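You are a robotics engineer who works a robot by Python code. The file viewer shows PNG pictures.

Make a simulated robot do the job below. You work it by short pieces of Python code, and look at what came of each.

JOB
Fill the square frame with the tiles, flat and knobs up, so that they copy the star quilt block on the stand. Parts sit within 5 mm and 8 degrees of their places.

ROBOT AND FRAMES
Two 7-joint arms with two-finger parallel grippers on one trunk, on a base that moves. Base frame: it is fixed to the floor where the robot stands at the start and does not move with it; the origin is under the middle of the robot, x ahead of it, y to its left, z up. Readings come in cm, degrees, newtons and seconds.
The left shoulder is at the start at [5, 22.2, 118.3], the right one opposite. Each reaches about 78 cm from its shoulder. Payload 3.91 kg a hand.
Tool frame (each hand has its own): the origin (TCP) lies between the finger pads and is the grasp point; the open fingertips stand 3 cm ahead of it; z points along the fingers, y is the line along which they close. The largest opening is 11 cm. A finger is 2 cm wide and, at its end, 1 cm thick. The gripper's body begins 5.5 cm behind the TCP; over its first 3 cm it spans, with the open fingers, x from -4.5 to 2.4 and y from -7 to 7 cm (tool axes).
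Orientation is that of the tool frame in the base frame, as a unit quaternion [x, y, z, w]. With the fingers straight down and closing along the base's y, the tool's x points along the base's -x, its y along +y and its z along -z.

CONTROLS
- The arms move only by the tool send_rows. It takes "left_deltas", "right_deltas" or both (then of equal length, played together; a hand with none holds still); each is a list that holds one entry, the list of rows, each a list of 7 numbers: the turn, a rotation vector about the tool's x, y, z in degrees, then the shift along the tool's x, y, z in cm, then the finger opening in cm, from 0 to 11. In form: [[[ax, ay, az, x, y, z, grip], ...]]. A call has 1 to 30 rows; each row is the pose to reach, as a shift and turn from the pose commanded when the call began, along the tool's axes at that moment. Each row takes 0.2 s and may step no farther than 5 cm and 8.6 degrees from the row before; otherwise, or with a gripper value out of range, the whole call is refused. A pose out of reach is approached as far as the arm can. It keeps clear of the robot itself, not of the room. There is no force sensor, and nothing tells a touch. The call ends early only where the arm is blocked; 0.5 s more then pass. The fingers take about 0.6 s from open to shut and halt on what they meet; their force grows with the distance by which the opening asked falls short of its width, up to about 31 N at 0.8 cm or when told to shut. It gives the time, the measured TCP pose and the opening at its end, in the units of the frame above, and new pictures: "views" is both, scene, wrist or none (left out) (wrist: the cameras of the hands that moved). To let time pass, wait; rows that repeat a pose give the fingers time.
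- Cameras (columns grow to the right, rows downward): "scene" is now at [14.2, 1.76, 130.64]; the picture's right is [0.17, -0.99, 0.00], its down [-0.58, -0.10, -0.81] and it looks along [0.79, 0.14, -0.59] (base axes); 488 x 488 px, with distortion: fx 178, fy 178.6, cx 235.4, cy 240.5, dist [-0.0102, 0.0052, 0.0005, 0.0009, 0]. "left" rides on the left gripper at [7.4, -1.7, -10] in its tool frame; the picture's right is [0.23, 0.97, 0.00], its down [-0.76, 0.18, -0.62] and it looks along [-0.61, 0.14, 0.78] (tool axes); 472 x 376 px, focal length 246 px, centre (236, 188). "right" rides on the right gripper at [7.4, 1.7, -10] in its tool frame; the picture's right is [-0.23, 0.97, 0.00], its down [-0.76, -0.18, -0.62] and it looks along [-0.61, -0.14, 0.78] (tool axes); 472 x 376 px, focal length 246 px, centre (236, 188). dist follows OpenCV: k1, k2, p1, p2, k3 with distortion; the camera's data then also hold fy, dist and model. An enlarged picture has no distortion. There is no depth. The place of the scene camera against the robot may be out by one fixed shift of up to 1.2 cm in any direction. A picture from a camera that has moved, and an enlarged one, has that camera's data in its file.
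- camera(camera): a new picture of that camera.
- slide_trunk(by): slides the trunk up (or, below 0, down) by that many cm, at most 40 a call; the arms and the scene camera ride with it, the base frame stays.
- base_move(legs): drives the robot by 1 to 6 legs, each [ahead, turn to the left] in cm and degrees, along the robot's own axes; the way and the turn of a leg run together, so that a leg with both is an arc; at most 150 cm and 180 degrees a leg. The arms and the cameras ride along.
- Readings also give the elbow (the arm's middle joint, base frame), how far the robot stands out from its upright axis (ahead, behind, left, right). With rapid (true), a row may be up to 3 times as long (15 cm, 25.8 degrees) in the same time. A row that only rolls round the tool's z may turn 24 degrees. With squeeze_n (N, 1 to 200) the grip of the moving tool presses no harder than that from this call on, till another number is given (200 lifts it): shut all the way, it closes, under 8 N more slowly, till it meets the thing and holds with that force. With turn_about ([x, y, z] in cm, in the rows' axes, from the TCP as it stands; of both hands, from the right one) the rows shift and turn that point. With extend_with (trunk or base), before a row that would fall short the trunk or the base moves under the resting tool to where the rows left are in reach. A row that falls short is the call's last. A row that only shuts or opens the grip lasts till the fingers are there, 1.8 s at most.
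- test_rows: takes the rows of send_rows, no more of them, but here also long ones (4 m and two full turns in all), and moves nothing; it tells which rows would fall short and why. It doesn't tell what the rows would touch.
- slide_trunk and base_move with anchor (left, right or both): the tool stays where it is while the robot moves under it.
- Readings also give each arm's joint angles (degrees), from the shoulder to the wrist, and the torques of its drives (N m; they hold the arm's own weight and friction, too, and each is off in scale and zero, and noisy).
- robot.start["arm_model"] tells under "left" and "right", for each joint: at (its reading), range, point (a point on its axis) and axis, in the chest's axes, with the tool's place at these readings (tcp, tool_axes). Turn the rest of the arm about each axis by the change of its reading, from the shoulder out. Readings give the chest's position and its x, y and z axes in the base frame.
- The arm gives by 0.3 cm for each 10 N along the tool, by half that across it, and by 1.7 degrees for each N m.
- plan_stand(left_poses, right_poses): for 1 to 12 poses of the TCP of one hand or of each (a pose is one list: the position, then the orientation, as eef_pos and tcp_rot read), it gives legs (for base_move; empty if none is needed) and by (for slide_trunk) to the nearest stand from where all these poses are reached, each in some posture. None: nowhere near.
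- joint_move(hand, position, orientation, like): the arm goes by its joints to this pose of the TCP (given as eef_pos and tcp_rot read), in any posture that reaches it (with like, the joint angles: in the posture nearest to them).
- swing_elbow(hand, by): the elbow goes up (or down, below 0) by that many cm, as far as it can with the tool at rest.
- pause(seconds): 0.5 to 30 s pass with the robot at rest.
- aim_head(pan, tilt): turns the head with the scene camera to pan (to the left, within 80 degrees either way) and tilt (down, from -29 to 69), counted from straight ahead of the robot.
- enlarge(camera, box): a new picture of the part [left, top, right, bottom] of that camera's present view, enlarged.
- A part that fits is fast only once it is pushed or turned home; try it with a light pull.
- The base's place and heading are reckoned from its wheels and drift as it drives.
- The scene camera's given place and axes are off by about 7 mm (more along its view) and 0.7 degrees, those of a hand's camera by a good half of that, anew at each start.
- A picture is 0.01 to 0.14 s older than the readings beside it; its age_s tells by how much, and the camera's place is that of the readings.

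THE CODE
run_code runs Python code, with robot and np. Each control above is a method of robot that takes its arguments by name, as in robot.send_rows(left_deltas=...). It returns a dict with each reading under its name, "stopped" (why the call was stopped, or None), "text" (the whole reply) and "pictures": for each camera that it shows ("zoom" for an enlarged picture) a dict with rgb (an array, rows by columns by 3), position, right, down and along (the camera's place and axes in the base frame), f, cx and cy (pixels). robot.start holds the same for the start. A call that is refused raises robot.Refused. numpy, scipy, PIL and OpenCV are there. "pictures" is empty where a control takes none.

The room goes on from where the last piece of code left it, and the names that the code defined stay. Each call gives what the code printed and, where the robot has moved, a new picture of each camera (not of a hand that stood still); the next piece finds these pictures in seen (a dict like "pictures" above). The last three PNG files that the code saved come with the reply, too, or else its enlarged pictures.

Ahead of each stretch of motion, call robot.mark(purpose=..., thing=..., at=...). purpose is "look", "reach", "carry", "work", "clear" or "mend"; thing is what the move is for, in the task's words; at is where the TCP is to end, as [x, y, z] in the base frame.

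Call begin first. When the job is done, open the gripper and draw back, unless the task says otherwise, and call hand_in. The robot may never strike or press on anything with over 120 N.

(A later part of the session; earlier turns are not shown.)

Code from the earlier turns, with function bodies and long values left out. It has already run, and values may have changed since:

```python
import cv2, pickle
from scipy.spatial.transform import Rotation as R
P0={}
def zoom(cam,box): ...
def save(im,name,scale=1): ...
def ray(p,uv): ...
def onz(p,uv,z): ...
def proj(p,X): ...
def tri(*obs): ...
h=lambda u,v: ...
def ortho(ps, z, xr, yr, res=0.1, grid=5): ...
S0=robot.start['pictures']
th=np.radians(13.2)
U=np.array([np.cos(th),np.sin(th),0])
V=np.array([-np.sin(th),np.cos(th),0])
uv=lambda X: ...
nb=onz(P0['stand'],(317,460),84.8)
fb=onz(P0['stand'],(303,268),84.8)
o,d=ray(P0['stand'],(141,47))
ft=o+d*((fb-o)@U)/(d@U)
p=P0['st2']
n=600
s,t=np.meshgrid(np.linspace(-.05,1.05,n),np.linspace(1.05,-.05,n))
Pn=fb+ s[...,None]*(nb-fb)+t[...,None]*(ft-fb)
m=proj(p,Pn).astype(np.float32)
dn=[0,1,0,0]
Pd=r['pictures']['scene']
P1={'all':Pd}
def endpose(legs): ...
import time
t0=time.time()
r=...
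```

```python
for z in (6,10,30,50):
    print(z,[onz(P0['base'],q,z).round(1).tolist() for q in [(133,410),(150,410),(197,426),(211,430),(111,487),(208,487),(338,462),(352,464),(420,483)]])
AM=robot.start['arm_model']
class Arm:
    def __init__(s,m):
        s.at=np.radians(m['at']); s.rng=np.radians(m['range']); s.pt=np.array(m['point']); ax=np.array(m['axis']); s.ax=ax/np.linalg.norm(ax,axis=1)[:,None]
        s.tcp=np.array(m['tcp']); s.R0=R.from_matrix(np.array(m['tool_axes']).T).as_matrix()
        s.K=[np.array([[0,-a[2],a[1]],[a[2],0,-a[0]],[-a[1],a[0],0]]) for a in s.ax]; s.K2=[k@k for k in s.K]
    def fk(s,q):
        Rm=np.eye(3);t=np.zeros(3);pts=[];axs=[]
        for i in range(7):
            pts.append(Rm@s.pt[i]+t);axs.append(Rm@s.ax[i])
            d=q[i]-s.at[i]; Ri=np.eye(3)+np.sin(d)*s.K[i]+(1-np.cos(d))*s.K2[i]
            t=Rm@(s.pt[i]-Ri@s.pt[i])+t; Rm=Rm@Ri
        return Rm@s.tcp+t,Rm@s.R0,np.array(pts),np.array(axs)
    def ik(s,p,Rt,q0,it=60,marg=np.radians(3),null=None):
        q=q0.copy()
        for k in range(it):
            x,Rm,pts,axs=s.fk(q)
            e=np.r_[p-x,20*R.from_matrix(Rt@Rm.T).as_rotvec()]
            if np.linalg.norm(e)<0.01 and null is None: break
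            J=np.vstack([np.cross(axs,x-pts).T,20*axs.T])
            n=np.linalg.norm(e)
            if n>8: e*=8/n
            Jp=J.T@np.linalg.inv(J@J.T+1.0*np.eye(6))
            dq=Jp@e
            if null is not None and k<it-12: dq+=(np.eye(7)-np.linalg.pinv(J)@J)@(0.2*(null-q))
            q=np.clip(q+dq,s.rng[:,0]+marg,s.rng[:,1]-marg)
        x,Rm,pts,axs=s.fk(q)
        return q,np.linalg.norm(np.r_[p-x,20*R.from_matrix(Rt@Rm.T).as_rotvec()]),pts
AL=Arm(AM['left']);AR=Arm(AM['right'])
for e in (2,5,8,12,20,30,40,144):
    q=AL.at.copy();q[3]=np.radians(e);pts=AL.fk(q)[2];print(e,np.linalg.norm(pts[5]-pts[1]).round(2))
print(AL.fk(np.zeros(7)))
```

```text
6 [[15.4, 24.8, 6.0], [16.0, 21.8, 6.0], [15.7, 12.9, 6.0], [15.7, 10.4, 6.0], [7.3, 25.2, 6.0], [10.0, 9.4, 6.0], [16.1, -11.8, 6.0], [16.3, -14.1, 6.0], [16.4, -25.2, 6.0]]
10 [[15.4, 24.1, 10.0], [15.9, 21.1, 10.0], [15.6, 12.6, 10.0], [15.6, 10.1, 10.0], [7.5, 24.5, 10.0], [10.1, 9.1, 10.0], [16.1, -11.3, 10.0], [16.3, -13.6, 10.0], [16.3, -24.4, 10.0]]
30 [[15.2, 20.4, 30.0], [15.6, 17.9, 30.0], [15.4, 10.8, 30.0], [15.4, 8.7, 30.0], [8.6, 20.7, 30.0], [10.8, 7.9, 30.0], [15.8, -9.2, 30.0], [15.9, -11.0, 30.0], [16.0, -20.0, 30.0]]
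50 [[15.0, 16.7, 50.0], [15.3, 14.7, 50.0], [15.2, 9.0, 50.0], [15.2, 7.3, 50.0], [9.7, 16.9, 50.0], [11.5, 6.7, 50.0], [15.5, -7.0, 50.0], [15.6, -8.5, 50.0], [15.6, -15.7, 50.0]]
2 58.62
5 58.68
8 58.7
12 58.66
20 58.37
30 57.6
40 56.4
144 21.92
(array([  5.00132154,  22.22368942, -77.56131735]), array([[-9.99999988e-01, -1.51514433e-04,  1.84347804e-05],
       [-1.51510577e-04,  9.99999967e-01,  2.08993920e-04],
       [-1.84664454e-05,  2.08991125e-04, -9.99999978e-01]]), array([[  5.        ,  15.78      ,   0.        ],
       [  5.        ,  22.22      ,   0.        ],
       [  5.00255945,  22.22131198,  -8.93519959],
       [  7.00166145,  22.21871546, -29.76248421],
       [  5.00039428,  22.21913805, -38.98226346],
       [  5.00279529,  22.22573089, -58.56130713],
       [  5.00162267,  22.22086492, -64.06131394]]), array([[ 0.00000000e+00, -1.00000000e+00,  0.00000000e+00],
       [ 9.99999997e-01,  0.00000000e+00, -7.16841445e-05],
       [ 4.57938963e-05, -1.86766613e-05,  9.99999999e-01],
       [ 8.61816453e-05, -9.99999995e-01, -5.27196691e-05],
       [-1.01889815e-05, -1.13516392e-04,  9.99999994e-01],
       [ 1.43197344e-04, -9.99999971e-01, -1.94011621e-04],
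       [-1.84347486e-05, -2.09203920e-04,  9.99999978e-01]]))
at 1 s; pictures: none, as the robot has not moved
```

```python
px={'rA':[(657,438),(684,398),(696,464)],'gA':[(736,403),(783,408),(734,451)],'bA':[(813,386),(881,366),(902,434),(834,454)],
'gB':[(950,388),(991,410),(925,430)],'rB':[(1015,359),(1083,338),(1058,382)],'y':[(985,253),(1050,271),(1032,339),(965,320)],
'gC':[(926,270),(906,314),(951,333)],'bB':[(802,263),(871,269),(865,339),(797,333)],'bC':[(647,327),(706,290),(744,348),(685,385)],
'rC':[(607,226),(652,247),(635,287)],'wA':[(700,203),(676,244),(716,266)],'bD':[(719,181),(778,141),(816,196),(759,235)],
'rD':[(896,185),(921,224),(883,251)],'rE':[(985,162),(974,208),(1021,218)],'rF':[(601,143),(650,134),(659,179)],
'gD':[(699,132),(722,91),(764,113)],'rG':[(790,97),(820,61),(857,91)],'wB':[(854,103),(833,144),(873,165)],
'wC':[(896,116),(960,89),(941,134)],'rH':[(917,68),(940,27),(875,45)],'wD':[(1003,52),(980,92),(1021,118)]}
T0={}
for k,c_ in px.items():
    c_=np.array(c_,float); xy=np.c_[95-c_[:,1]/10-1.4,70-c_[:,0]/10-0.3]; cen=xy.mean(0)
    if len(xy)==3:
        L=[np.linalg.norm(xy[(i+1)%3]-xy[(i+2)%3]) for i in range(3)]; ap=xy[int(np.argmax(L))]; d=ap-cen
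    else: d=xy[1]-xy[0]
    T0[k]=np.array([*cen,np.degrees(np.arctan2(d[1],d[0]))]); print(k,T0[k].round(1),uv(np.r_[cen,0])[:2])
FC=np.array([57.3,46.6,0]); print(uv(FC))
def shoulder(vb,off,ub=9.3):
    a=np.radians(off); return np.array([ub+5*np.cos(a)+22.2*np.sin(a), vb-5*np.sin(a)+22.2*np.cos(a)])
for vb,off in [(-6.6,55),(-9,55),(-22,55),(-9,85),(-15,70)]:
    s=shoulder(vb,off); print(vb,off,s.round(1))
    print('  tray',{k:round(float(np.linalg.norm(uv(np.r_[t[:2],0])[:2]-s)),1) for k,t in T0.items()})
    print('  frame',[[round(float(np.linalg.norm(uv(FC)[:2]+[7.1*i,7.1*j]-s)),1) for j in (1,0,-1)] for i in (1,0,-1)])
```

```text
rA [ 50.3   1.8 102. ] [49.35 -9.73]
gA [51.5 -5.4 40.3] [ 48.94 -17.03]
bA [ 52.6 -16.  -73.6] [ 47.55 -27.64]
gB [ 52.7 -25.8  14. ] [ 45.38 -37.18]
rB [  57.6  -35.5 -165. ] [ 48.   -47.72]
y [  64.   -31.1 -105.5] [ 55.23 -44.9 ]
gC [ 63.  -23.1 111. ] [ 56.1  -36.85]
bB [ 63.5 -13.7 -95. ] [ 58.7  -27.81]
bC [ 59.8   0.1 -57.9] [ 58.3  -13.52]
rC [ 68.3   6.6 -73. ] [67.96 -9.2 ]
wA [ 69.8  -0.  106.5] [ 67.98 -15.98]
bD [ 74.8  -7.1 -55.9] [ 71.18 -23.99]
rD [  71.6  -20.3 -100.8] [ 65.07 -36.11]
rE [ 74.  -29.6 121.8] [ 65.28 -45.75]
rF [ 78.4   6.  -36.5] [ 77.71 -12.03]
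gD [82.4 -3.1 16.8] [ 79.51 -21.87]
rG [ 85.3 -12.5   6.1] [ 80.18 -31.68]
wB [ 79.9 -15.6 108.2] [ 74.19 -33.46]
wC [  82.3  -23.5 -157.6] [ 74.75 -41.7 ]
rH [  88.9  -21.4 -163.5] [ 81.7  -41.11]
wD [ 84.9 -30.4 102.3] [ 75.67 -49.01]
[66.43 32.28  0.  ]
-6.6 55 [30.4  2. ]
  tray {'rA': 22.3, 'gA': 26.6, 'bA': 34.3, 'gB': 42.0, 'rB': 52.8, 'y': 53.1, 'gC': 46.6, 'bB': 41.2, 'bC': 32.0, 'rC': 39.3, 'wA': 41.7, 'bD': 48.4, 'rD': 51.6, 'rE': 59.2, 'rF': 49.4, 'gD': 54.7, 'rG': 60.2, 'wB': 56.4, 'wC': 62.3, 'rH': 67.1, 'wD': 68.3}
  frame [[57.1, 52.7, 49.0], [51.9, 47.1, 42.9], [47.3, 41.9, 37.1]]
-9 55 [30.4 -0.4]
  tray {'rA': 21.2, 'gA': 25.0, 'bA': 32.2, 'gB': 39.8, 'rB': 50.5, 'y': 51.0, 'gC': 44.7, 'bB': 39.5, 'bC': 30.9, 'rC': 38.6, 'wA': 40.7, 'bD': 47.2, 'rD': 49.8, 'rE': 57.3, 'rF': 48.8, 'gD': 53.7, 'rG': 58.9, 'wB': 54.9, 'wC': 60.7, 'rH': 65.6, 'wD': 66.5}
  frame [[58.7, 54.1, 50.2], [53.7, 48.7, 44.2], [49.2, 43.6, 38.6]]
-22 55 [ 30.4 -13.4]
  tray {'rA': 19.3, 'gA': 18.9, 'bA': 22.4, 'gB': 28.2, 'rB': 38.6, 'y': 40.2, 'gC': 34.9, 'bB': 31.8, 'bC': 27.9, 'rC': 37.8, 'wA': 37.7, 'bD': 42.2, 'rD': 41.5, 'rE': 47.6, 'rF': 47.4, 'gD': 49.9, 'rG': 53.1, 'wB': 48.2, 'wC': 52.7, 'rH': 58.4, 'wD': 57.7}
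  frame [[68.2, 62.8, 57.9], [63.9, 58.2, 52.8], [60.2, 54.1, 48.2]]
-9 85 [ 31.9 -12. ]
  tray {'rA': 17.7, 'gA': 17.8, 'bA': 22.1, 'gB': 28.5, 'rB': 39.2, 'y': 40.3, 'gC': 34.7, 'bB': 31.1, 'bC': 26.5, 'rC': 36.2, 'wA': 36.3, 'bD': 41.1, 'rD': 41.0, 'rE': 47.5, 'rF': 45.9, 'gD': 48.7, 'rG': 52.2, 'wB': 47.4, 'wC': 52.2, 'rH': 57.7, 'wD': 57.3}
  frame [[66.2, 60.8, 55.9], [62.0, 56.2, 50.8], [58.3, 52.2, 46.3]]
-15 70 [ 31.9 -12.1]
  tray {'rA': 17.6, 'gA': 17.8, 'bA': 22.1, 'gB': 28.5, 'rB': 39.1, 'y': 40.3, 'gC': 34.6, 'bB': 31.1, 'bC': 26.5, 'rC': 36.2, 'wA': 36.3, 'bD': 41.1, 'rD': 41.0, 'rE': 47.4, 'rF': 45.8, 'gD': 48.6, 'rG': 52.1, 'wB': 47.4, 'wC': 52.1, 'rH': 57.7, 'wD': 57.3}
  frame [[66.2, 60.9, 55.9], [62.0, 56.3, 50.8], [58.4, 52.2, 46.3]]
at 1 s; pictures: none, as the robot has not moved
```

```python
def Rz(a): a=np.radians(a); return np.array([[np.cos(a),-np.sin(a),0],[np.sin(a),np.cos(a),0],[0,0,1]])
RD=np.diag([-1.,1,-1])
def Rtool(psi): return Rz(psi)@RD
def rows_from(p0,R0,poses):
    return [[*np.degrees(R.from_matrix(R0.T@Rm).as_rotvec()).round(4).tolist(),*(R0.T@(np.asarray(p)-p0)).round(4).tolist(),round(float(g),3)] for p,Rm,g in poses]
st=robot.start
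p0=np.array(st['left_eef_pos']);R0=R.from_quat(st['left_tcp_rot']).as_matrix()
bp=np.array([11.25,-8.17,0]);bh=-36
def torobot(p,Rm): return Rz(-bh)@(np.asarray(p)-bp),Rz(-bh)@Rm
W=lambda u,v,z:u*U+v*V+np.array([0,0,z])
def transfer(a,psa,b,psb):
    A=W(*a,88.8);B=W(*b,88.8);M=W(62,8,116)
    return [(A+[0,0,12],psa),(A,psa),(A+[0,0,15],psa),(M,(psa+psb)/2),(B+[0,0,18],psb),(B,psb),(B+[0,0,18],psb),(M,(psa+psb)/2)]
def sim(path,q,chest=np.array([0,0,118.34])):
    x,Rm,_,_=AL.fk(q); x=x+chest
    for p,Rt in path:
        n=int(max(np.linalg.norm(p-x),1)//1.5)+1
        for k in range(1,n+1):
            Rk=Rm@R.from_rotvec(R.from_matrix(Rm.T@Rt).as_rotvec()*k/n).as_matrix()
            q,e,pts=AL.ik(x+(p-x)*k/n-chest,Rk,q,it=8)
        x,Rm=p,Rt
        print(uv(Rz(bh)@p+bp),np.degrees(q).round(0),round(e,2),'elbow',uv(Rz(bh)@(pts[3]+chest)+bp))
    return q
for a_,b_ in [((58.3,-13.5),(73.5,25.2)),((55.2,-44.9),(66.4,32.3)),((49.3,-9.7),(57,32.3)),((74.2,-33.5),(75.9,32.3))]:
    path=[torobot(p,Rtool(ps+13.2)) for p,ps in transfer(a_,-20,b_,0)]
    print(a_,b_,robot.test_rows(left_deltas=[rows_from(p0,R0,[(p,Rm,3) for p,Rm in path])])['text'])
    sim(path,AL.at.copy())
```

```text
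(58.3, -13.5) (73.5, 25.2) every row is in reach
[ 58.3 -13.5 100.8] [ 107.   83. -105.  121.   93.  -90.   67.] 0.0 elbow [ 54.96  15.17 119.47]
[ 58.3 -13.5  88.8] [  93.   79. -115.  117.   80.  -70.   69.] 0.0 elbow [ 55.91  13.43 117.91]
[ 58.3 -13.5 103.8] [ 110.   82. -102.  121.   96.  -95.   67.] 0.0 elbow [ 55.01  15.04 119.96]
[ 62.   8. 116.] [  71.  116.  -46.  108.  107. -112.   38.] 0.26 elbow [ 42.85  26.23 123.41]
[ 73.5  25.2 106.8] [ 70. 112. -68.  65.  95. -97.   4.] 0.0 elbow [ 44.85  25.28 122.27]
[73.5 25.2 88.8] [  76.  106. -107.   63.  108.  -65.    2.] 0.0 elbow [ 47.06  24.07 119.32]
[ 73.5  25.2 106.8] [ 71. 112. -68.  65.  95. -97.   4.] 0.0 elbow [ 44.86  25.29 122.16]
[ 62.   8. 116.] [  71.  116.  -46.  108.  107. -112.   38.] 0.11 elbow [ 42.78  26.24 123.55]
(55.2, -44.9) (66.4, 32.3) every row is in reach
[ 55.2 -44.9 100.8] [  98.   19. -103.   63.  102.  -85.   71.] 0.0 elbow [ 53.83 -16.16 122.11]
[ 55.2 -44.9  88.8] [  87.   17. -107.   58.   97.  -73.   70.] 0.0 elbow [ 53.21 -17.3  116.01]
[ 55.2 -44.9 103.8] [ 101.   19. -102.   62.  103.  -88.   71.] 0.0 elbow [ 53.62 -16.08 123.5 ]
[ 62.   8. 116.] [  71.  116.  -46.  108.  107. -112.   38.] 0.13 elbow [ 42.79  26.24 123.53]
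[ 66.4  32.3 106.8] [ 78. 126. -75.  72.  95. -97.  -4.] 0.0 elbow [ 38.02  28.44 122.2 ]
[66.4 32.3 88.8] [  94.  123. -112.   70.   95.  -72.   -4.] 0.0 elbow [ 39.24  28.24 116.69]
[ 66.4  32.3 106.8] [ 78. 126. -75.  72.  95. -97.  -4.] 0.0 elbow [ 38.02  28.44 122.2 ]
[ 62.   8. 116.] [  71.  116.  -46.  108.  107. -112.   38.] 0.02 elbow [ 42.74  26.25 123.63]
(49.3, -9.7) (57, 32.3) every row is in reach
[ 49.3  -9.7 100.8] [ 109.   92. -105.  141.   93.  -93.   80.] 1.08 elbow [ 52.37  18.97 118.13]
[49.3 -9.7 88.8] [  93.   87. -121.  138.   69.  -72.   83.] 0.0 elbow [ 53.73  17.13 117.5 ]
[ 49.3  -9.7 103.8] [ 113.   91. -101.  141.   99.  -98.   81.] 0.56 elbow [ 52.62  18.66 118.51]
[ 62.   8. 116.] [  71.  116.  -46.  108.  107. -112.   38.] 0.23 elbow [ 42.84  26.23 123.44]
[ 57.   32.3 106.8] [  85.  144.  -77.   93.   95. -100.   -1.] 0.06 elbow [ 28.71  29.94 120.78]
[57.  32.3 88.8] [  99.  144. -108.   91.   82.  -78.   -1.] 0.0 elbow [ 28.95  29.74 114.11]
[ 57.   32.3 106.8] [ 84. 144. -77.  93.  95. -99.  -1.] 0.16 elbow [ 28.73  29.91 121.04]
[ 62.   8. 116.] [  70.  117.  -46.  108.  108. -112.   37.] 0.0 elbow [ 42.64  26.26 123.81]
(74.2, -33.5) (75.9, 32.3) every row is in reach
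[ 74.2 -33.5 100.8] [  96.   32. -102.   41.  100.  -88.   37.] 0.01 elbow [ 56.99 -10.33 120.55]
[ 74.2 -33.5  88.8] [  83.   28. -103.   34.  100.  -76.   34.] 0.0 elbow [ 56.11 -12.02 114.48]
[ 74.2 -33.5 103.8] [  99.   32. -102.   40.  100.  -91.   37.] 0.0 elbow [ 56.79 -10.49 121.91]
[ 62.   8. 116.] [  71.  116.  -46.  108.  107. -112.   38.] 0.26 elbow [ 42.85  26.23 123.41]
[ 75.9  32.3 106.8] [ 64. 102. -55.  34.  85. -99. -17.] 0.0 elbow [ 49.29  22.04 121.3 ]
[75.9 32.3 88.8] [  75.   93. -126.   30.  138.  -68.  -24.] 0.01 elbow [ 51.59  19.86 117.18]
[ 75.9  32.3 106.8] [  67.  101.  -56.   34.   82. -100.  -17.] 0.0 elbow [ 49.37  22.01 120.93]
[ 62.   8. 116.] [  71.  116.  -46.  108.  107. -112.   38.] 0.14 elbow [ 42.79  26.24 123.52]
at 1 s; pictures: scene
```

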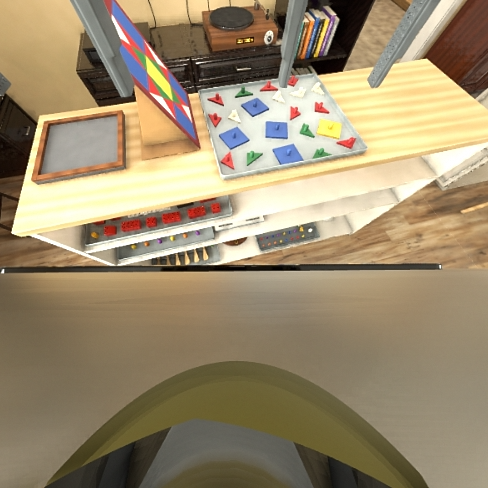

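```python
F0={'a':zoom('left',[85,95,165,159]),'b':zoom('left',[290,135,370,199]),'full':robot.camera(camera='left')['pictures']['left']}
save(np.hstack([F0['a']['rgb'],F0['b']['rgb']]),'fing.png',1.5)
print(R0.T@(F0['full']['position']-p0), [ (R0.T@F0['full'][k]).round(4) for k in ('right','down','along')])
robot.mark(purpose='reach',thing='tiles in the tray',at=[45,-13,120.6])
r=robot.base_move(legs=[[0,-36],[13.9,0]]); print(r['text'])
r=robot.slide_trunk(by=4)
r=robot.aim_head(pan=52,tilt=45); print(r['text']); last=r
```

```text
[ 7.20666535 -1.66465333 -9.88333465] [array([0.2304, 0.9731, 0.0029]), array([-0.7612,  0.1821, -0.6224]), array([-0.6061,  0.1412,  0.7827])]
clock: 4.7
left_eef_pos: [44.99, -12.56, 116.56]
left_tcp_rot: [0.307, 0.952, 0.001, 0.0]
left_gripper_width: 10.99
left_joint angles: [122.9, 48.8, -88.3, 123.8, 123.1, -99.3, 78.1]
left_joint torques: [8.19, -1.94, 4.57, -3.0, 0.09, 0.11, -0.08]
left_elbow: [54.72, 13.87, 129.93]
right_eef_pos: [34.56, -40.9, 112.93]
right_tcp_rot: [0.308, 0.951, 0.001, 0.0]
right_gripper_width: 11.0
right_joint angles: [108.7, 39.1, -85.5, 109.4, -70.6, 100.2, -107.3]
right_joint torques: [12.53, -0.69, 4.93, -1.72, 0.04, 0.09, -0.07]
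right_elbow: [10.91, -56.3, 126.15]
trunk travel left (down, up): [-42.5, 5.7]
robot x, y, heading: [10.93, -8.19, -35.7]
stands out: [42.8, 29.3, 49.2, 45.4]
chest position: [11.09, -8.1, 118.33]
chest axes: [[0.8112, -0.5848, -0.0006], [0.5848, 0.8112, 0.0], [0.0005, -0.0003, 1.0]]
head pan, tilt: [0.0, 68.7]
clock: 7.4
left_eef_pos: [44.97, -12.59, 120.52]
left_tcp_rot: [0.306, 0.952, 0.001, 0.0]
left_gripper_width: 10.99
left_joint angles: [123.2, 48.9, -88.5, 123.7, 123.2, -99.2, 78.0]
left_joint torques: [7.57, -1.91, 4.59, -2.88, 0.12, 0.08, -0.08]
left_elbow: [54.75, 13.84, 134.01]
right_eef_pos: [34.54, -41.02, 117.06]
right_tcp_rot: [0.308, 0.951, 0.001, 0.0]
right_gripper_width: 11.0
right_joint angles: [108.7, 39.1, -85.5, 109.4, -70.7, 100.2, -107.3]
right_joint torques: [12.32, -1.18, 4.77, -1.67, 0.07, 0.12, 0.01]
right_elbow: [10.85, -56.55, 130.24]
trunk travel left (down, up): [-46.5, 1.7]
robot x, y, heading: [10.98, -8.23, -35.7]
stands out: [42.8, 29.3, 49.2, 45.4]
chest position: [11.15, -7.97, 122.18]
chest axes: [[0.8112, -0.5848, 0.0], [0.5848, 0.8112, 0.0], [0.0, 0.0, 1.0]]
head pan, tilt: [51.9, 45.0]
at 7 s; pictures: scene, right, left, fing.png
```

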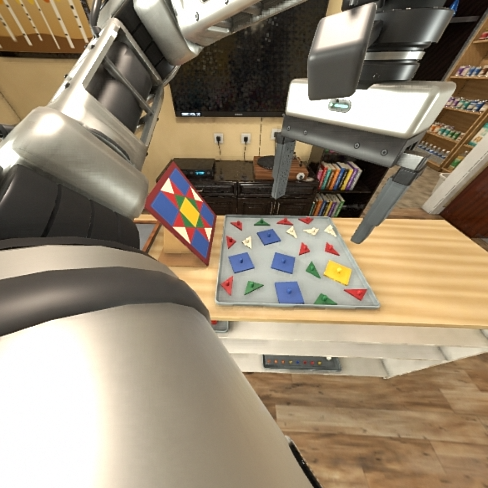

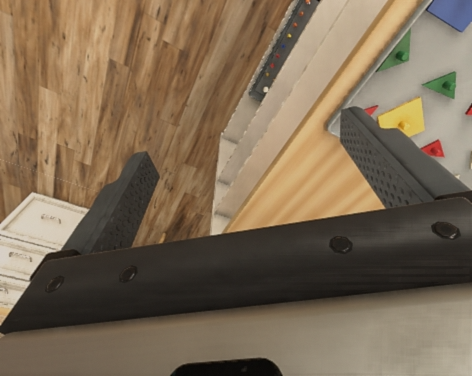

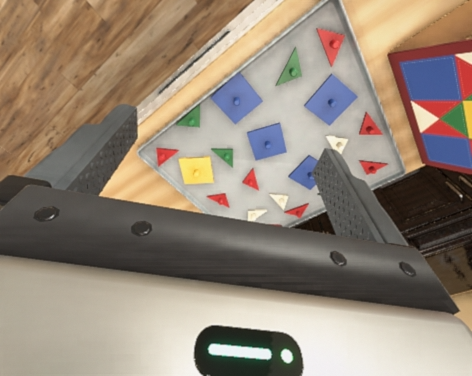

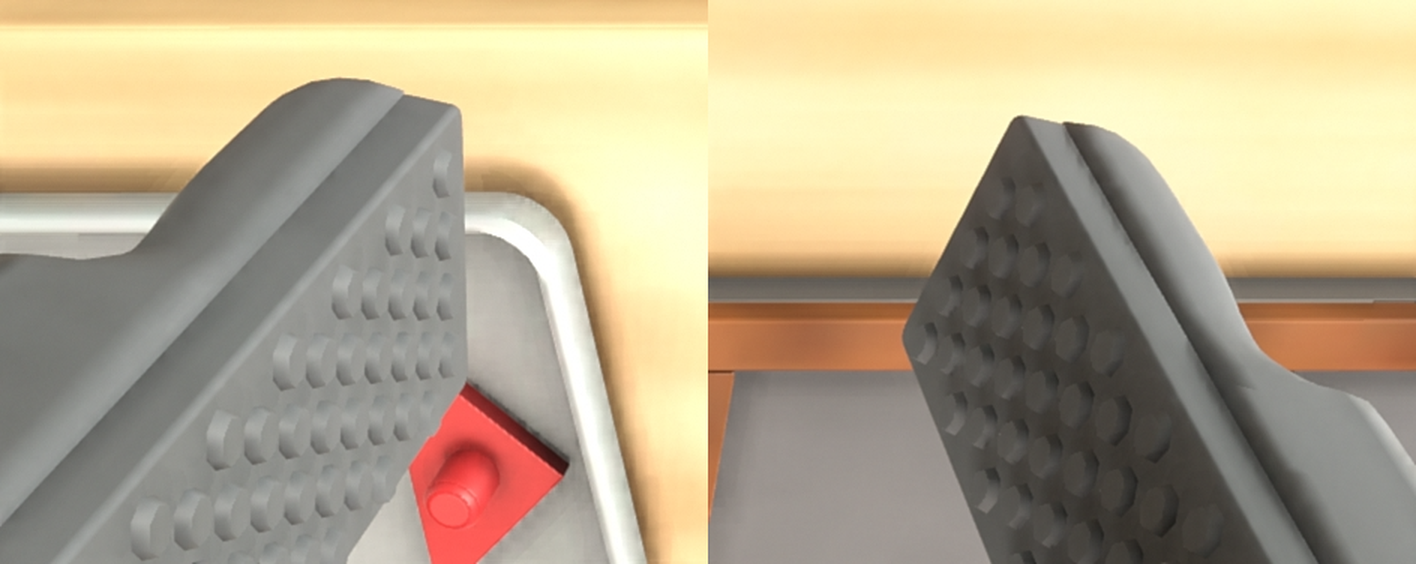

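```python
from scipy.optimize import least_squares
def pose(r,hand='left'): return np.array(r[hand+'_eef_pos']),R.from_quat(r[hand+'_tcp_rot']).as_matrix()
def camR(p): return np.stack([p['right'],p['down'],p['along']],1)
def incam(p,pr):
    return (pr[1].T@(p['position']-pr[0])).round(3),(pr[1].T@camR(p)).round(4)
V1={}
rr=robot.camera(camera='left'); print(rr.keys()); V1['full']=rr['pictures']['left']
print(incam(V1['full'],pose(last)))
print(incam(seen['left'],pose(last)))
V1['z']=[zoom('left',b) for b in ([140,70,280,182],[220,20,360,132],[260,80,400,192],[170,130,310,242])]
V1['s']=[zoom('scene',b) for b in ([210,205,310,305],[285,210,385,310])]
save(np.vstack([np.hstack([z['rgb'] for z in V1['z'][:2]]),np.hstack([z['rgb'] for z in V1['z'][2:]])]),'a.png')
save(np.hstack([z['rgb'] for z in V1['s']]),'b.png')
# finger corners
Cn=np.array([7.4,-1.7,-10.]); Rn=R.from_matrix(np.array([[0.2284,0.9736,0],[-0.7616,0.1787,-0.6229],[-0.6064,0.1423,0.7823]]).T).as_matrix()
def tproj(p,X,C,Rc):
    D=(np.asarray(X,float)-C)@Rc; return np.stack([p['f']*D[...,0]/D[...,2]+p['cx'],p['f']*D[...,1]/D[...,2]+p['cy']],-1)
fo=[(F0['a'],(1,-5.5,3),(462/1.5,103/1.5)),(F0['a'],(-1,-5.5,3),(466/1.5,387/1.5)),(F0['b'],(1,5.5,3),((1016-708)/1.5,113/1.5)),(F0['b'],(-1,5.5,3),((901-708)/1.5,337/1.5))]
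for p,X,o in fo: print(tproj(p,X,Cn,Rn).round(1),np.round(o,1),p['f'])
s=least_squares(lambda x:np.concatenate([tproj(p,X,Cn+x,Rn)-o for p,X,o in fo]),np.zeros(3)); print(s.x,s.fun.round(1))
```

```text
dict_keys(['stopped', 'text', 'taken', 'pictures'])
(array([ 7.362, -1.649, -9.889]), array([[ 0.2242, -0.7622, -0.6072],
       [ 0.9746,  0.1766,  0.1383],
       [ 0.0017, -0.6227,  0.7824]]))
(array([ 7.362, -1.649, -9.889]), array([[ 0.2242, -0.7622, -0.6072],
       [ 0.9746,  0.1766,  0.1383],
       [ 0.0017, -0.6227,  0.7824]]))
[335.8 128.8] [308.   68.7] 1445.7
[336.4 312.8] [310.7 258. ] 1445.7
[215.8 125.7] [205.3  75.3] 1445.7
[135.6 274.7] [128.7 224.7] 1445.7
[-0.4767852   0.28839236 -0.1533558 ] [ 0.4 -1.9  0.7  0.6  1.3 -1.9 -2.6  3.7]
at 7 s; pictures: a.png, b.png
```

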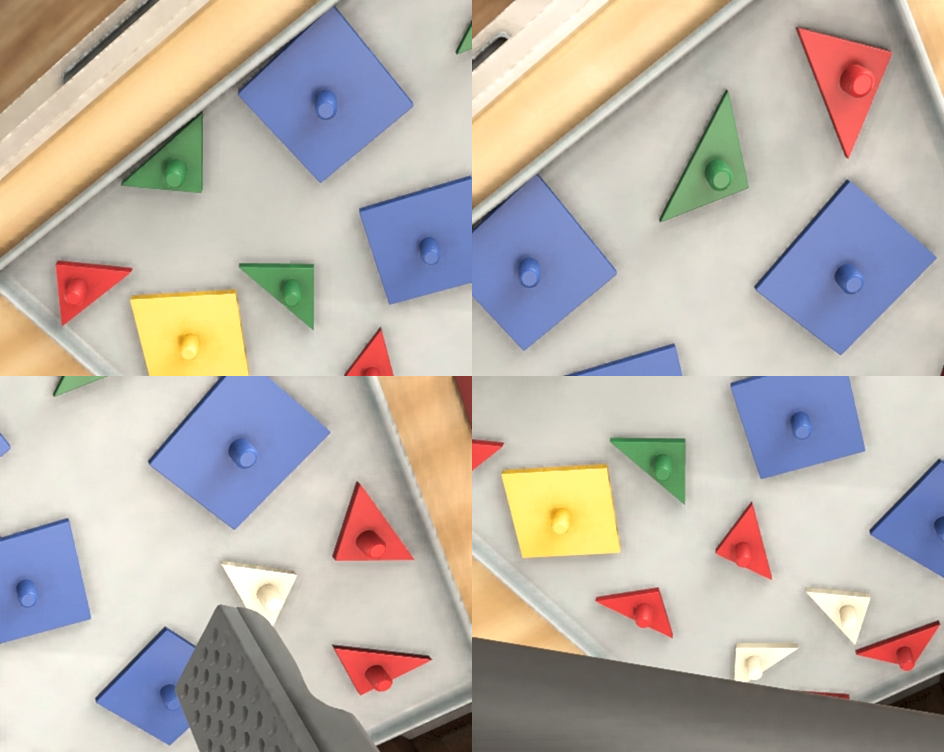

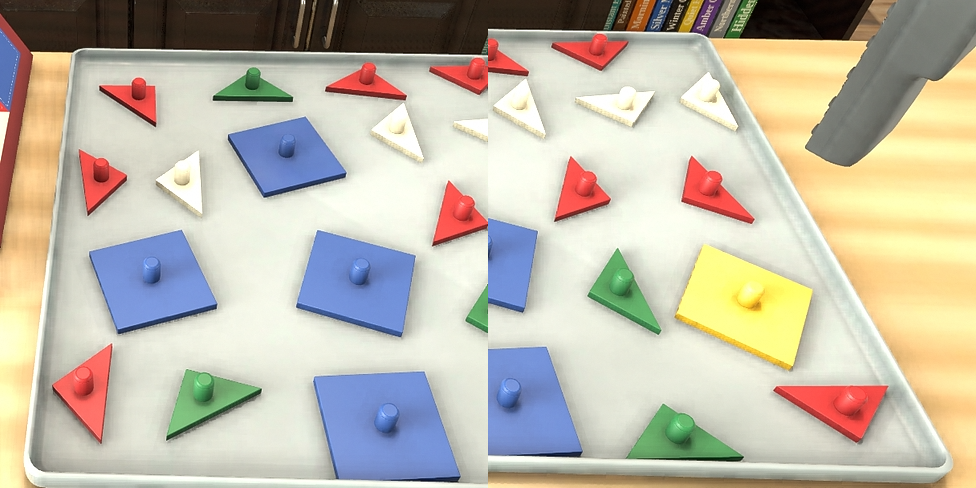

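```python
src=r'''
import numpy as np, cv2
from scipy.ndimage import gaussian_filter1d, map_coordinates
from scipy.optimize import least_squares
from scipy.spatial.transform import Rotation as R
G=dict(a=6.9,h=3.35,t=0.55,kx=0.0,kr=0.62,kh=1.7)
def poly(name,g=None):
    g=g or G
    if name[0] in 'by': a=g['a']/2; return np.array([[a,a],[-a,a],[-a,-a],[a,-a]])
    h=g['h']; return np.array([[2*h/3,0],[-h/3,h],[-h/3,-h]])-[g['kx'],0]
def cproj(p,C,Rc,X):
    D=(X-C)@Rc
    return np.stack([p['f']*D[...,0]/D[...,2]+p['cx'],p['f']*D[...,1]/D[...,2]+p['cy']],-1)
def cray(p,C,Rc,uv):
    uv=np.asarray(uv,float)
    d=np.stack([(uv[...,0]-p['cx'])/p['f'],(uv[...,1]-p['cy'])/p['f'],np.ones(uv.shape[:-1])],-1)
    return d/np.linalg.norm(d,axis=-1,keepdims=True)   # camera axes
REF=dict(b=(85,112,195),r=(215,62,58),g=(70,140,72),y=(250,210,75),w=(248,238,212),o=(190,112,62))
def tileness(rgb,col,grey=(198,195,188)):
    n=lambda x:(np.asarray(x,float)+2)/(np.sum(np.asarray(x,float)+2,-1,keepdims=True))
    g=n(grey);d=n(REF[col])-g;L=np.linalg.norm(d);d=d/L
    c=n(rgb)-g;a=c@d;pp=np.linalg.norm(c-a[...,None]*d,axis=-1)
    if col=='w': return np.clip(a/L,0,1)*np.clip(1-(np.linalg.norm(c,axis=-1)-0.09)/0.04,0,1)
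    return np.clip(np.clip(a/L,0,1)-1.5*np.clip(pp/L-0.2,0,9),0,1)
def profiles(p,uv,nn,w,st=0.25):
    s=np.arange(-w-4,w+4+1e-6,st); tt=np.stack([-nn[:,1],nn[:,0]],-1)
    img=p['rgb'].astype(np.float32); acc=0
    for k in (-2,-1,0,1,2):
        q=uv[:,None,:]+s[None,:,None]*nn[:,None,:]+k*tt[:,None,:]
        acc=acc+cv2.remap(img,q[...,0].astype(np.float32),q[...,1].astype(np.float32),cv2.INTER_CUBIC,borderMode=cv2.BORDER_REPLICATE)
    return s,np.clip(acc/5,0,255)
def find_edge(p,C,Rc,A,B,nout,col,wcm,kind='sil',step=0.2,trim=0.25,mask=None):
    """edge A-B (3D), nout: 3D direction that leads out of the coloured area. Returns camera rays."""
    L=np.linalg.norm(B-A); n=max(int((L-2*trim)/step),2)
    X=A+np.linspace(trim/L,1-trim/L,n)[:,None]*(B-A)
    dep=((X-C)@Rc)[:,2]
    X=X[dep>3]
    if len(X)==0: return np.zeros((0,3))
    uv=cproj(p,C,Rc,X); T=cproj(p,C,Rc,X+0.01*(B-A)/L)-uv; T/=np.linalg.norm(T,axis=1,keepdims=True)
    nn=np.stack([-T[:,1],T[:,0]],-1); o=cproj(p,C,Rc,X+0.01*nout)-uv; nn*=np.sign(np.sum(nn*o,1))[:,None]
    w=max(wcm*p['f']/np.median(dep[dep>3]),1.5); H,W=p['rgb'].shape[:2]
    ok=(uv[:,0]>w+3)&(uv[:,0]<W-4-w)&(uv[:,1]>w+3)&(uv[:,1]<H-4-w)
    if mask is not None: ok&=~mask(X)
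    uv,nn=uv[ok],nn[ok]
    if len(uv)==0: return np.zeros((0,3))
    s,pr=profiles(p,uv,nn,w)
    gr=np.linalg.norm(gaussian_filter1d(pr,3.0,axis=1,order=1),axis=-1)*4
    tn=gaussian_filter1d(tileness(pr,col),2,axis=1); k=10
    ins=np.roll(tn,k,1);out=np.roll(tn,-k,1)
    if kind=='sil': sc=np.sqrt(gr)*np.clip(ins-out,0,1)*(ins>0.4)*((ins-out)>0.25)
    elif kind=='in': sc=np.sqrt(gr)*(ins>0.4)*(out>0.4)
    else: sc=np.sqrt(gr)
    pk=(gr>=np.roll(gr,1,1))&(gr>=np.roll(gr,-1,1))&(gr>3)&(np.abs(s)<=w)[None]
    sc=sc*pk*(1-0.3*(s/w)**2)[None]
    i=sc.argmax(1); r=np.arange(len(i)); ok=sc[r,i]>0
    i=np.clip(i,1,len(s)-2); a,b,c=gr[r,i-1],gr[r,i],gr[r,i+1]
    off=s[i]+0.25*np.clip(0.5*(a-c)/np.minimum(a-2*b+c,-1e-9),-1,1)
    return cray(p,C,Rc,(uv+off[:,None]*nn)[ok])
def tile_edge(name,P,Rt,e,lev,g=None):
    g=g or G; q=poly(name,g); a,b=q[e],q[(e+1)%len(q)]; z=-g['t']*lev
    return P+Rt@np.r_[a,z],P+Rt@np.r_[b,z]
def tile_obs(pics,C,Rc,name,P,Rt,wcm,mask=None,inner=True):
    q=poly(name); obs=[]
    for e in range(len(q)):
        d=q[(e+1)%len(q)]-q[e]; n=Rt@np.array([d[1],-d[0],0])/np.linalg.norm(d)
        A,B=tile_edge(name,P,Rt,e,0); v=C-(A+B)/2
        facing=(n@v)/(Rt[:,2]@v)
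        jobs=[(1 if facing>0 else 0,'sil',wcm)]
        if inner and facing*G['t']>0.12 and wcm<0.2: jobs.append((0,'in',min(wcm,0.4*facing*G['t'])))
        for lev,kind,w in jobs:
            A,B=tile_edge(name,P,Rt,e,lev)
            rs=np.vstack([find_edge(p,C,Rc,A,B,n,name[0],w,kind,mask=mask) for p in pics])
            if len(rs)>=4: obs.append((e,lev,rs))
    return obs
def line_res(C,Rc,A,B,rs):
    n=np.cross(A-C,B-C); n/=np.linalg.norm(n); d=rs@Rc.T
    T=(B-A)/np.linalg.norm(B-A); w=(A-C)-((A-C)@T)*T
    return (d@n)*np.linalg.norm(w)/np.sqrt(np.maximum(1-(d@T)**2,1e-3))
def tile_res(C,Rc,name,P,Rt,obs,g=None):
    if not obs: return np.zeros(0)
    return np.concatenate([line_res(C,Rc,*tile_edge(name,P,Rt,e,lev,g),rs) for e,lev,rs in obs])
def Rz(a): a=np.radians(a); return np.array([[np.cos(a),-np.sin(a),0],[np.sin(a),np.cos(a),0],[0,0,1]])
def fit_flat(pics,C,Rc,name,x,z,ws=(0.8,0.4,0.15,0.08),mask=None):
    x=np.array(x,float); x0=x.copy()
    for w in ws:
        obs=tile_obs(pics,C,Rc,name,np.r_[x[:2],z],Rz(x[2]),w,mask)
        if not obs: return x,[],np.zeros(0)
        f=lambda y:np.r_[tile_res(C,Rc,name,np.r_[y[:2],z],Rz(y[2]),obs),(y-x0)*[0.01,0.01,0.001]]
        x=least_squares(f,x,loss='cauchy',f_scale=max(w/4,0.02),x_scale=[1,1,10]).x
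    return x,obs,tile_res(C,Rc,name,np.r_[x[:2],z],Rz(x[2]),obs)
def draw_tile(img,p,C,Rc,name,P,Rt,sc,col=(255,0,255)):
    q=poly(name); f=lambda X:np.round(((cproj(p,C,Rc,X)+0.5)*sc-0.5)*16).astype(np.int32)
    X=P+np.c_[q,np.zeros(len(q))]@Rt.T
    if (((X-C)@Rc)[:,2]<3).any(): return
    cv2.polylines(img,[f(X)],True,col,1,cv2.LINE_AA,4)
    a=np.linspace(0,2*np.pi,24)
    for z in (0,G['kh']): cv2.polylines(img,[f(P+np.c_[G['kr']*np.cos(a),G['kr']*np.sin(a),0*a+z]@Rt.T)],True,col,1,cv2.LINE_AA,4)
def draw_obs(img,p,obs,sc,col=(0,255,255)):
    for o in obs:
        rs=o[-1]
        for u,v in zip(p['f']*rs[:,0]/rs[:,2]+p['cx'],p['f']*rs[:,1]/rs[:,2]+p['cy']):
            if 0<=u<p['rgb'].shape[1] and 0<=v<p['rgb'].shape[0]: cv2.circle(img,(int((u+.5)*sc),int((v+.5)*sc)),1,col,-1)
def big(p,sc): return cv2.resize(np.ascontiguousarray(p['rgb']),None,fx=sc,fy=sc,interpolation=cv2.INTER_CUBIC)
'''
open('vis.py','w').write(src); exec(src)
HE=dict(C=Cn+s.x,R=Rn.copy())
def tool_est(r,p):
    a,Ra=pose(r); Rb=R.from_matrix(camR(p)@Rn.T).as_matrix()
    Rm=R.from_matrix([Ra,Rb]).mean().as_matrix(); b=p['position']-Rm@Cn
    return (a+b)/2,Rm
def cam_of(tp): return tp[0]+tp[1]@HE['C'],tp[1]@HE['R']
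V1['tool']=tool_est(last,V1['full']); C,Rc=cam_of(V1['tool'])
ZT=85.3; T={}; V1['obs']={}
for k,t in T0.items():
    x,obs,res=fit_flat(V1['z'],C,Rc,k,t,ZT,ws=(1.2,0.8,0.4,0.15,0.1))
    T[k]=x; V1['obs'][k]=obs
    print(k,x.round(2),(x-t).round(1),[(e,l,len(r_)) for e,l,r_ in obs],np.round(np.median(np.abs(res)),3) if len(res) else None)
ims=[]
for p in V1['z']:
    im=big(p,1.5)
    for k,x in T.items(): draw_tile(im,p,C,Rc,k,np.r_[x[:2],ZT],Rz(x[2]),1.5); draw_obs(im,p,V1['obs'][k],1.5)
    ims.append(im)
save(np.vstack([np.hstack(ims[:2]),np.hstack(ims[2:])]),'a.png')
```

```text
rA [ 50.51   1.95 100.83] [ 0.2  0.2 -1.1] [(0, 1, 21), (1, 1, 30), (2, 0, 21)] 0.005
gA [51.79 -5.   43.76] [0.3 0.4 3.4] [(0, 0, 21), (1, 1, 39), (2, 0, 33)] 0.004
bA [ 52.83 -15.48 -71.3 ] [0.2 0.6 2.3] [(0, 0, 63), (1, 1, 64), (2, 1, 36), (3, 0, 50)] 0.011
gB [ 52.91 -24.9   16.98] [0.2 0.9 2.9] [(0, 1, 20), (1, 1, 27), (2, 0, 21)] 0.006
rB [  57.89  -34.29 -164.18] [0.3 1.2 0.8] [(0, 0, 21), (1, 0, 42), (2, 1, 28), (2, 0, 28)] 0.01
y [  64.15  -29.75 -108.65] [ 0.1  1.3 -3.2] [(0, 0, 32), (1, 1, 33), (2, 1, 64), (2, 0, 64), (3, 0, 57)] 0.021
gC [ 63.   -22.18 111.78] [-0.   0.9  0.7] [(0, 1, 42), (0, 0, 40), (1, 0, 61), (2, 1, 42)] 0.01
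bB [ 63.45 -13.04 -94.69] [-0.1  0.6  0.3] [(0, 0, 80), (1, 0, 61), (2, 1, 77), (2, 0, 77), (3, 0, 64)] 0.018
bC [ 59.82   0.42 -56.95] [-0.   0.3  1. ] [(0, 0, 62), (1, 0, 54), (2, 1, 56), (2, 0, 57), (3, 0, 62)] 0.012
rC [ 67.95   6.7  -66.76] [-0.3  0.1  6.2] [(0, 0, 21), (1, 0, 31), (2, 1, 21), (2, 0, 21)] 0.007
wA [6.9330e+01 6.0000e-02 1.0428e+02] [-0.5  0.1 -2.3] [(0, 1, 17), (1, 1, 16)] 0.007
bD [ 74.47  -6.54 -55.93] [-0.3  0.6 -0.1] [(0, 0, 9), (1, 1, 11), (2, 1, 64), (2, 0, 61), (3, 0, 60)] 0.019
rD [ 71.35 -19.43 -97.86] [-0.2  0.9  2.9] [(0, 0, 21), (1, 1, 45), (2, 1, 40)] 0.005
rE [ 73.82 -28.47 123.98] [-0.2  1.2  2.1] [(0, 1, 21), (0, 0, 20), (1, 0, 26), (2, 1, 21)] 0.02
rF [ 77.89   6.37 -29.89] [-0.5  0.3  6.6] [(0, 0, 16), (1, 1, 30), (1, 0, 26), (2, 1, 20)] 0.016
gD [82.4  -3.13 16.78] [0. 0. 0.] [] None
rG [ 84.9  -11.87   5.44] [-0.4  0.7 -0.6] [(0, 0, 20), (1, 1, 30), (1, 0, 28), (2, 0, 17)] 0.014
wB [ 79.65 -14.92 105.9 ] [-0.2  0.7 -2.3] [(0, 1, 20), (1, 0, 7), (2, 0, 10)] 0.008
wC [  81.96  -22.78 -157.5 ] [-0.3  0.8  0.1] [(0, 1, 8), (1, 0, 4), (2, 1, 21)] 0.006
rH [  87.38  -22.19 -168.78] [-1.6 -0.8 -5.3] [] None
wD [ 84.87 -30.43 102.34] [0. 0. 0.] [] None
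at 7 s; pictures: a.png
```

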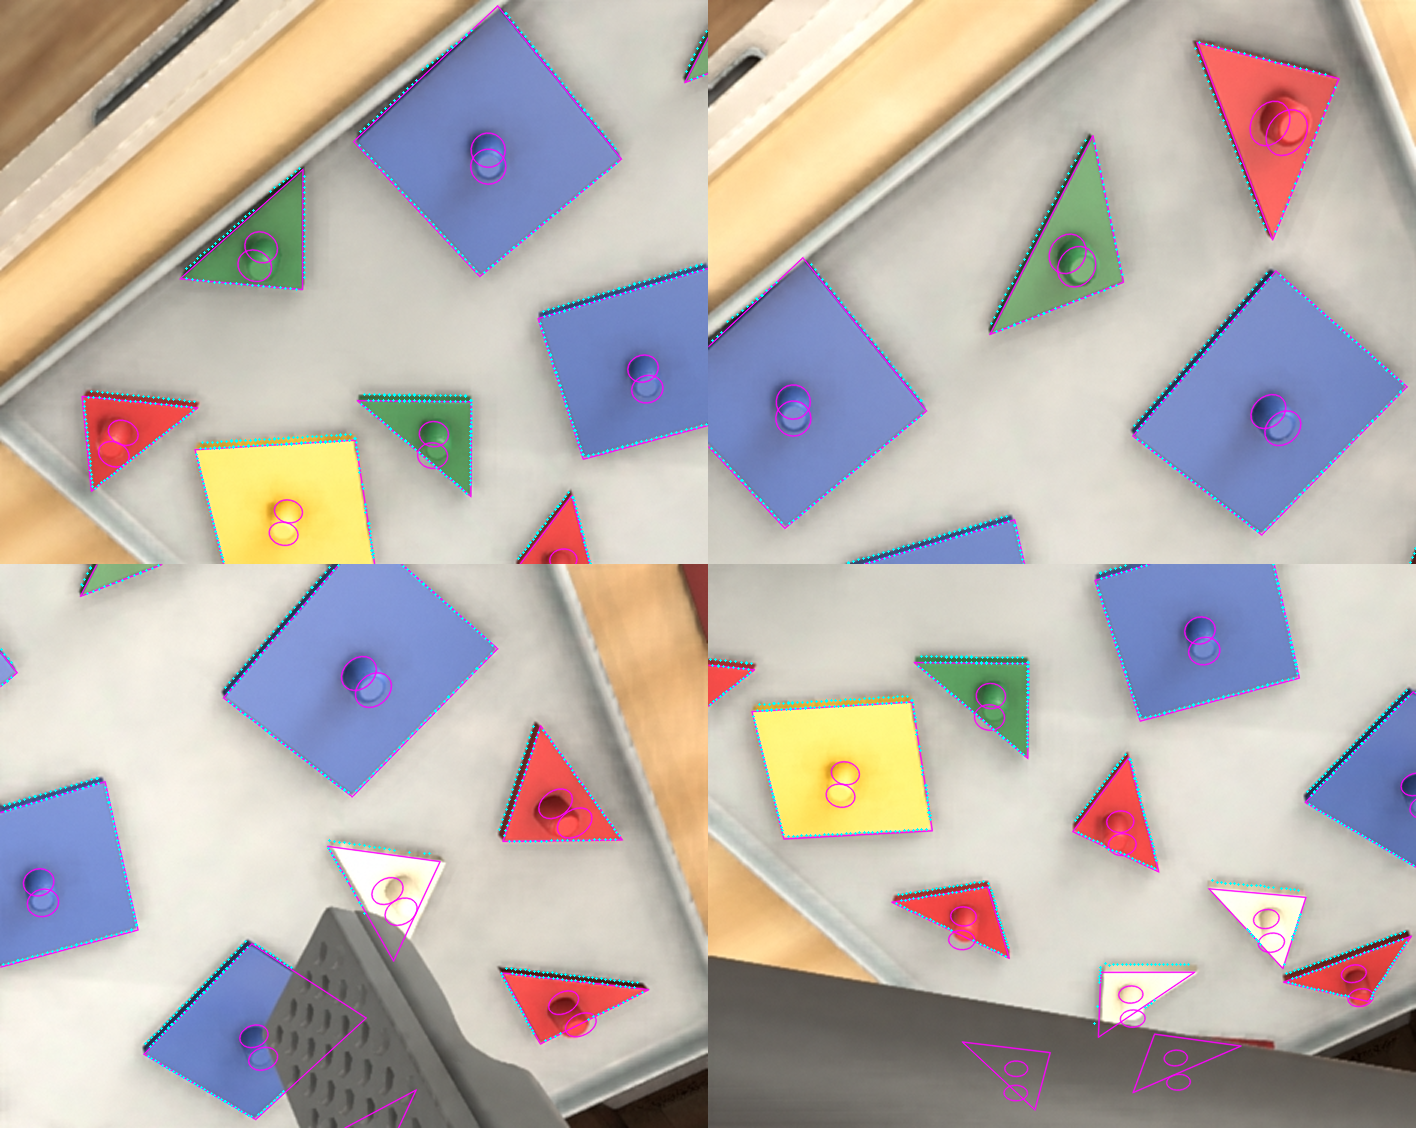

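```python
from scipy.spatial.transform import Slerp
from scipy.interpolate import PchipInterpolator
cmd=dict(p=np.array([44.98,-12.58,120.58]),R=Rtool(-35.72),g=11.0)
LOG=[]
def plan(way,vmax=4.2,amax=7.0,acc=1.3,start=None,endslow=None):
    """way: list of (p,R,g); smooth path through them from the commanded pose."""
    s0=start or cmd
    pts=[(s0['p'],s0['R'],s0['g'])]+list(way)
    Pn=np.array([p for p,_,_ in pts],float); Rs=R.from_matrix([r_ for _,r_,_ in pts]); gs=np.array([g for _,_,g in pts],float)
    # orientation as unwrapped yaw plus lean
    yaw=[];lean=[]
    for _,Rm,_ in pts:
        zt=-Rm[:,2]; ax=np.cross([0,0,1],zt); n=np.linalg.norm(ax); lv=ax/n*np.arctan2(n,zt[2]) if n>1e-9 else np.zeros(3)
        Ry=R.from_rotvec(-lv).as_matrix()@Rm@RD; yaw.append(np.arctan2(Ry[1,0],Ry[0,0])); lean.append(lv)
    yaw=np.unwrap(yaw); lean=np.array(lean)
    d=np.maximum(np.linalg.norm(np.diff(Pn,axis=0),axis=1),1e-3)+np.degrees((Rs[:-1].inv()*Rs[1:]).magnitude())*0.05
    s=np.r_[0,np.cumsum(d)]; ss=np.linspace(0,s[-1],600)
    Y=PchipInterpolator(s,np.c_[Pn,yaw,lean,gs])(ss)
    rot=lambda Y:R.from_rotvec(Y[:,4:7])*R.from_rotvec(np.outer(Y[:,3],[0,0,1]))*R.from_matrix(RD)
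    Rr=rot(Y)
    dl=np.maximum(np.linalg.norm(np.diff(Y[:,:3],axis=0),axis=1),np.degrees((Rr[:-1].inv()*Rr[1:]).magnitude())*vmax/amax)+1e-9
    Ls=np.r_[0,np.cumsum(dl)]; mid=(Ls[1:]+Ls[:-1])/2
    v=np.minimum(vmax,np.minimum(np.sqrt(2*acc*mid+0.1),np.sqrt(2*(endslow or acc)*(Ls[-1]-mid)+0.02)))
    t=np.r_[0,np.cumsum(dl/v)]; n=max(int(np.ceil(t[-1])),1)
    Yk=np.stack([np.interp(np.arange(1,n+1)*t[-1]/n,t,Y[:,i]) for i in range(8)],1)
    return [(y[:3],m,y[7]) for y,m in zip(Yk,rot(Yk).as_matrix())]
def report(r):
    p,Rm=pose(r); e=np.degrees(R.from_matrix(Rm@cmd['R'].T).as_rotvec())
    print('t',r['clock'],'stopped',r['stopped'],'dp',(p-cmd['p']).round(2),'dR',e.round(2),'grip',r['left_gripper_width'],'elbow uvz',uv(np.array(r['left_elbow'])),'q',r['left_joint angles'],'chest z',r['chest position'][2])
def test(poses):
    return robot.test_rows(left_deltas=[rows_from(cmd['p'],cmd['R'],poses)])['text']
def go(poses,check=True,**kw):
    global last
    assert len(poses)<=30,len(poses)
    rows=rows_from(cmd['p'],cmd['R'],poses)
    if check:
        t=robot.test_rows(left_deltas=[rows])['text']
        assert t.startswith('every row'),t
    r=robot.send_rows(left_deltas=[rows],**kw); last=r
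    cmd.update(p=np.array(poses[-1][0],float),R=poses[-1][1],g=poses[-1][2])
    LOG.append((dict(cmd),{k:v for k,v in r.items() if k!='pictures'})); report(r)
    assert r['stopped'] is None,r['text']
    return r
VIEWS=[]
def zoom_at(X,size,tp=None):
    C,Rc=cam_of(tp or (cmd['p'],cmd['R'])); c=cproj(dict(f=246.1,cx=236,cy=188),C,Rc,np.asarray(X,float))
    w=max(size*246.1/((np.asarray(X)-C)@Rc)[2],80); w=min(w,470); hh=w*376/472
    l=np.clip(c[0]-w/2,0,472-w);t=np.clip(c[1]-hh/2,0,376-hh)
    return zoom('left',[int(round(l)),int(round(t)),int(round(l+w)),int(round(t+hh))])
def view(boxes=(),at=()):
    v=dict(full=robot.camera(camera='left')['pictures']['left'],cmd=(cmd['p'].copy(),cmd['R'].copy()),r={k:x for k,x in last.items() if k!='pictures'})
    v['tool']=tool_est(last,v['full'])
    v['z']=[zoom('left',list(b)) for b in boxes]+[zoom_at(X,sz) for X,sz in at]
    v['obs']={}; VIEWS.append(v)
    print('view',len(VIEWS)-1,'est-cmd',(v['tool'][0]-cmd['p']).round(2),np.degrees(R.from_matrix(v['tool'][1]@cmd['R'].T).as_rotvec()).round(2))
    return v
V1['cmd']=(cmd['p'].copy(),cmd['R'].copy()); VIEWS.append(V1)
GRID=[(0,0,170,136),(150,0,320,136),(302,0,472,136),(0,100,170,236),(150,100,320,236),(302,120,472,256)]
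def sheet(v,fn=None,sc=1.0,name='a.png',cols=3,pics=None):
    ims=[]
    for p in (pics or v['z']):
        im=big(p,sc)
        if fn: fn(im,p,sc)
        ims.append(im)
    while len(ims)%cols and len(ims)>cols: ims.append(np.zeros_like(ims[0]))
    save(np.vstack([np.hstack(ims[i:i+cols]) for i in range(0,len(ims),cols)]),name)
tgt=np.r_[T['bB'][:2],97.5]
ps=plan([(tgt,Rtool(-4.7),3.2)]); print(len(ps))
robot.mark(purpose='reach',thing='blue square tile',at=[tgt[0],tgt[1],88.6])
go(ps)
v=view(GRID); sheet(v)
```

```text
10
t 10.1 stopped None dp [-0.14 -0.17  0.07] dR [ 0.34 -0.01 -0.11] grip 3.16 elbow uvz [ 58.97   0.59 123.37] q [93.8, 53.1, -106.3, 99.1, 90.1, -76.8, 76.9] chest z 122.52
view 1 est-cmd [-0.11 -0.2   0.02] [ 0.25 -0.04 -0.02]
at 10 s; pictures: scene, left, a.png
```

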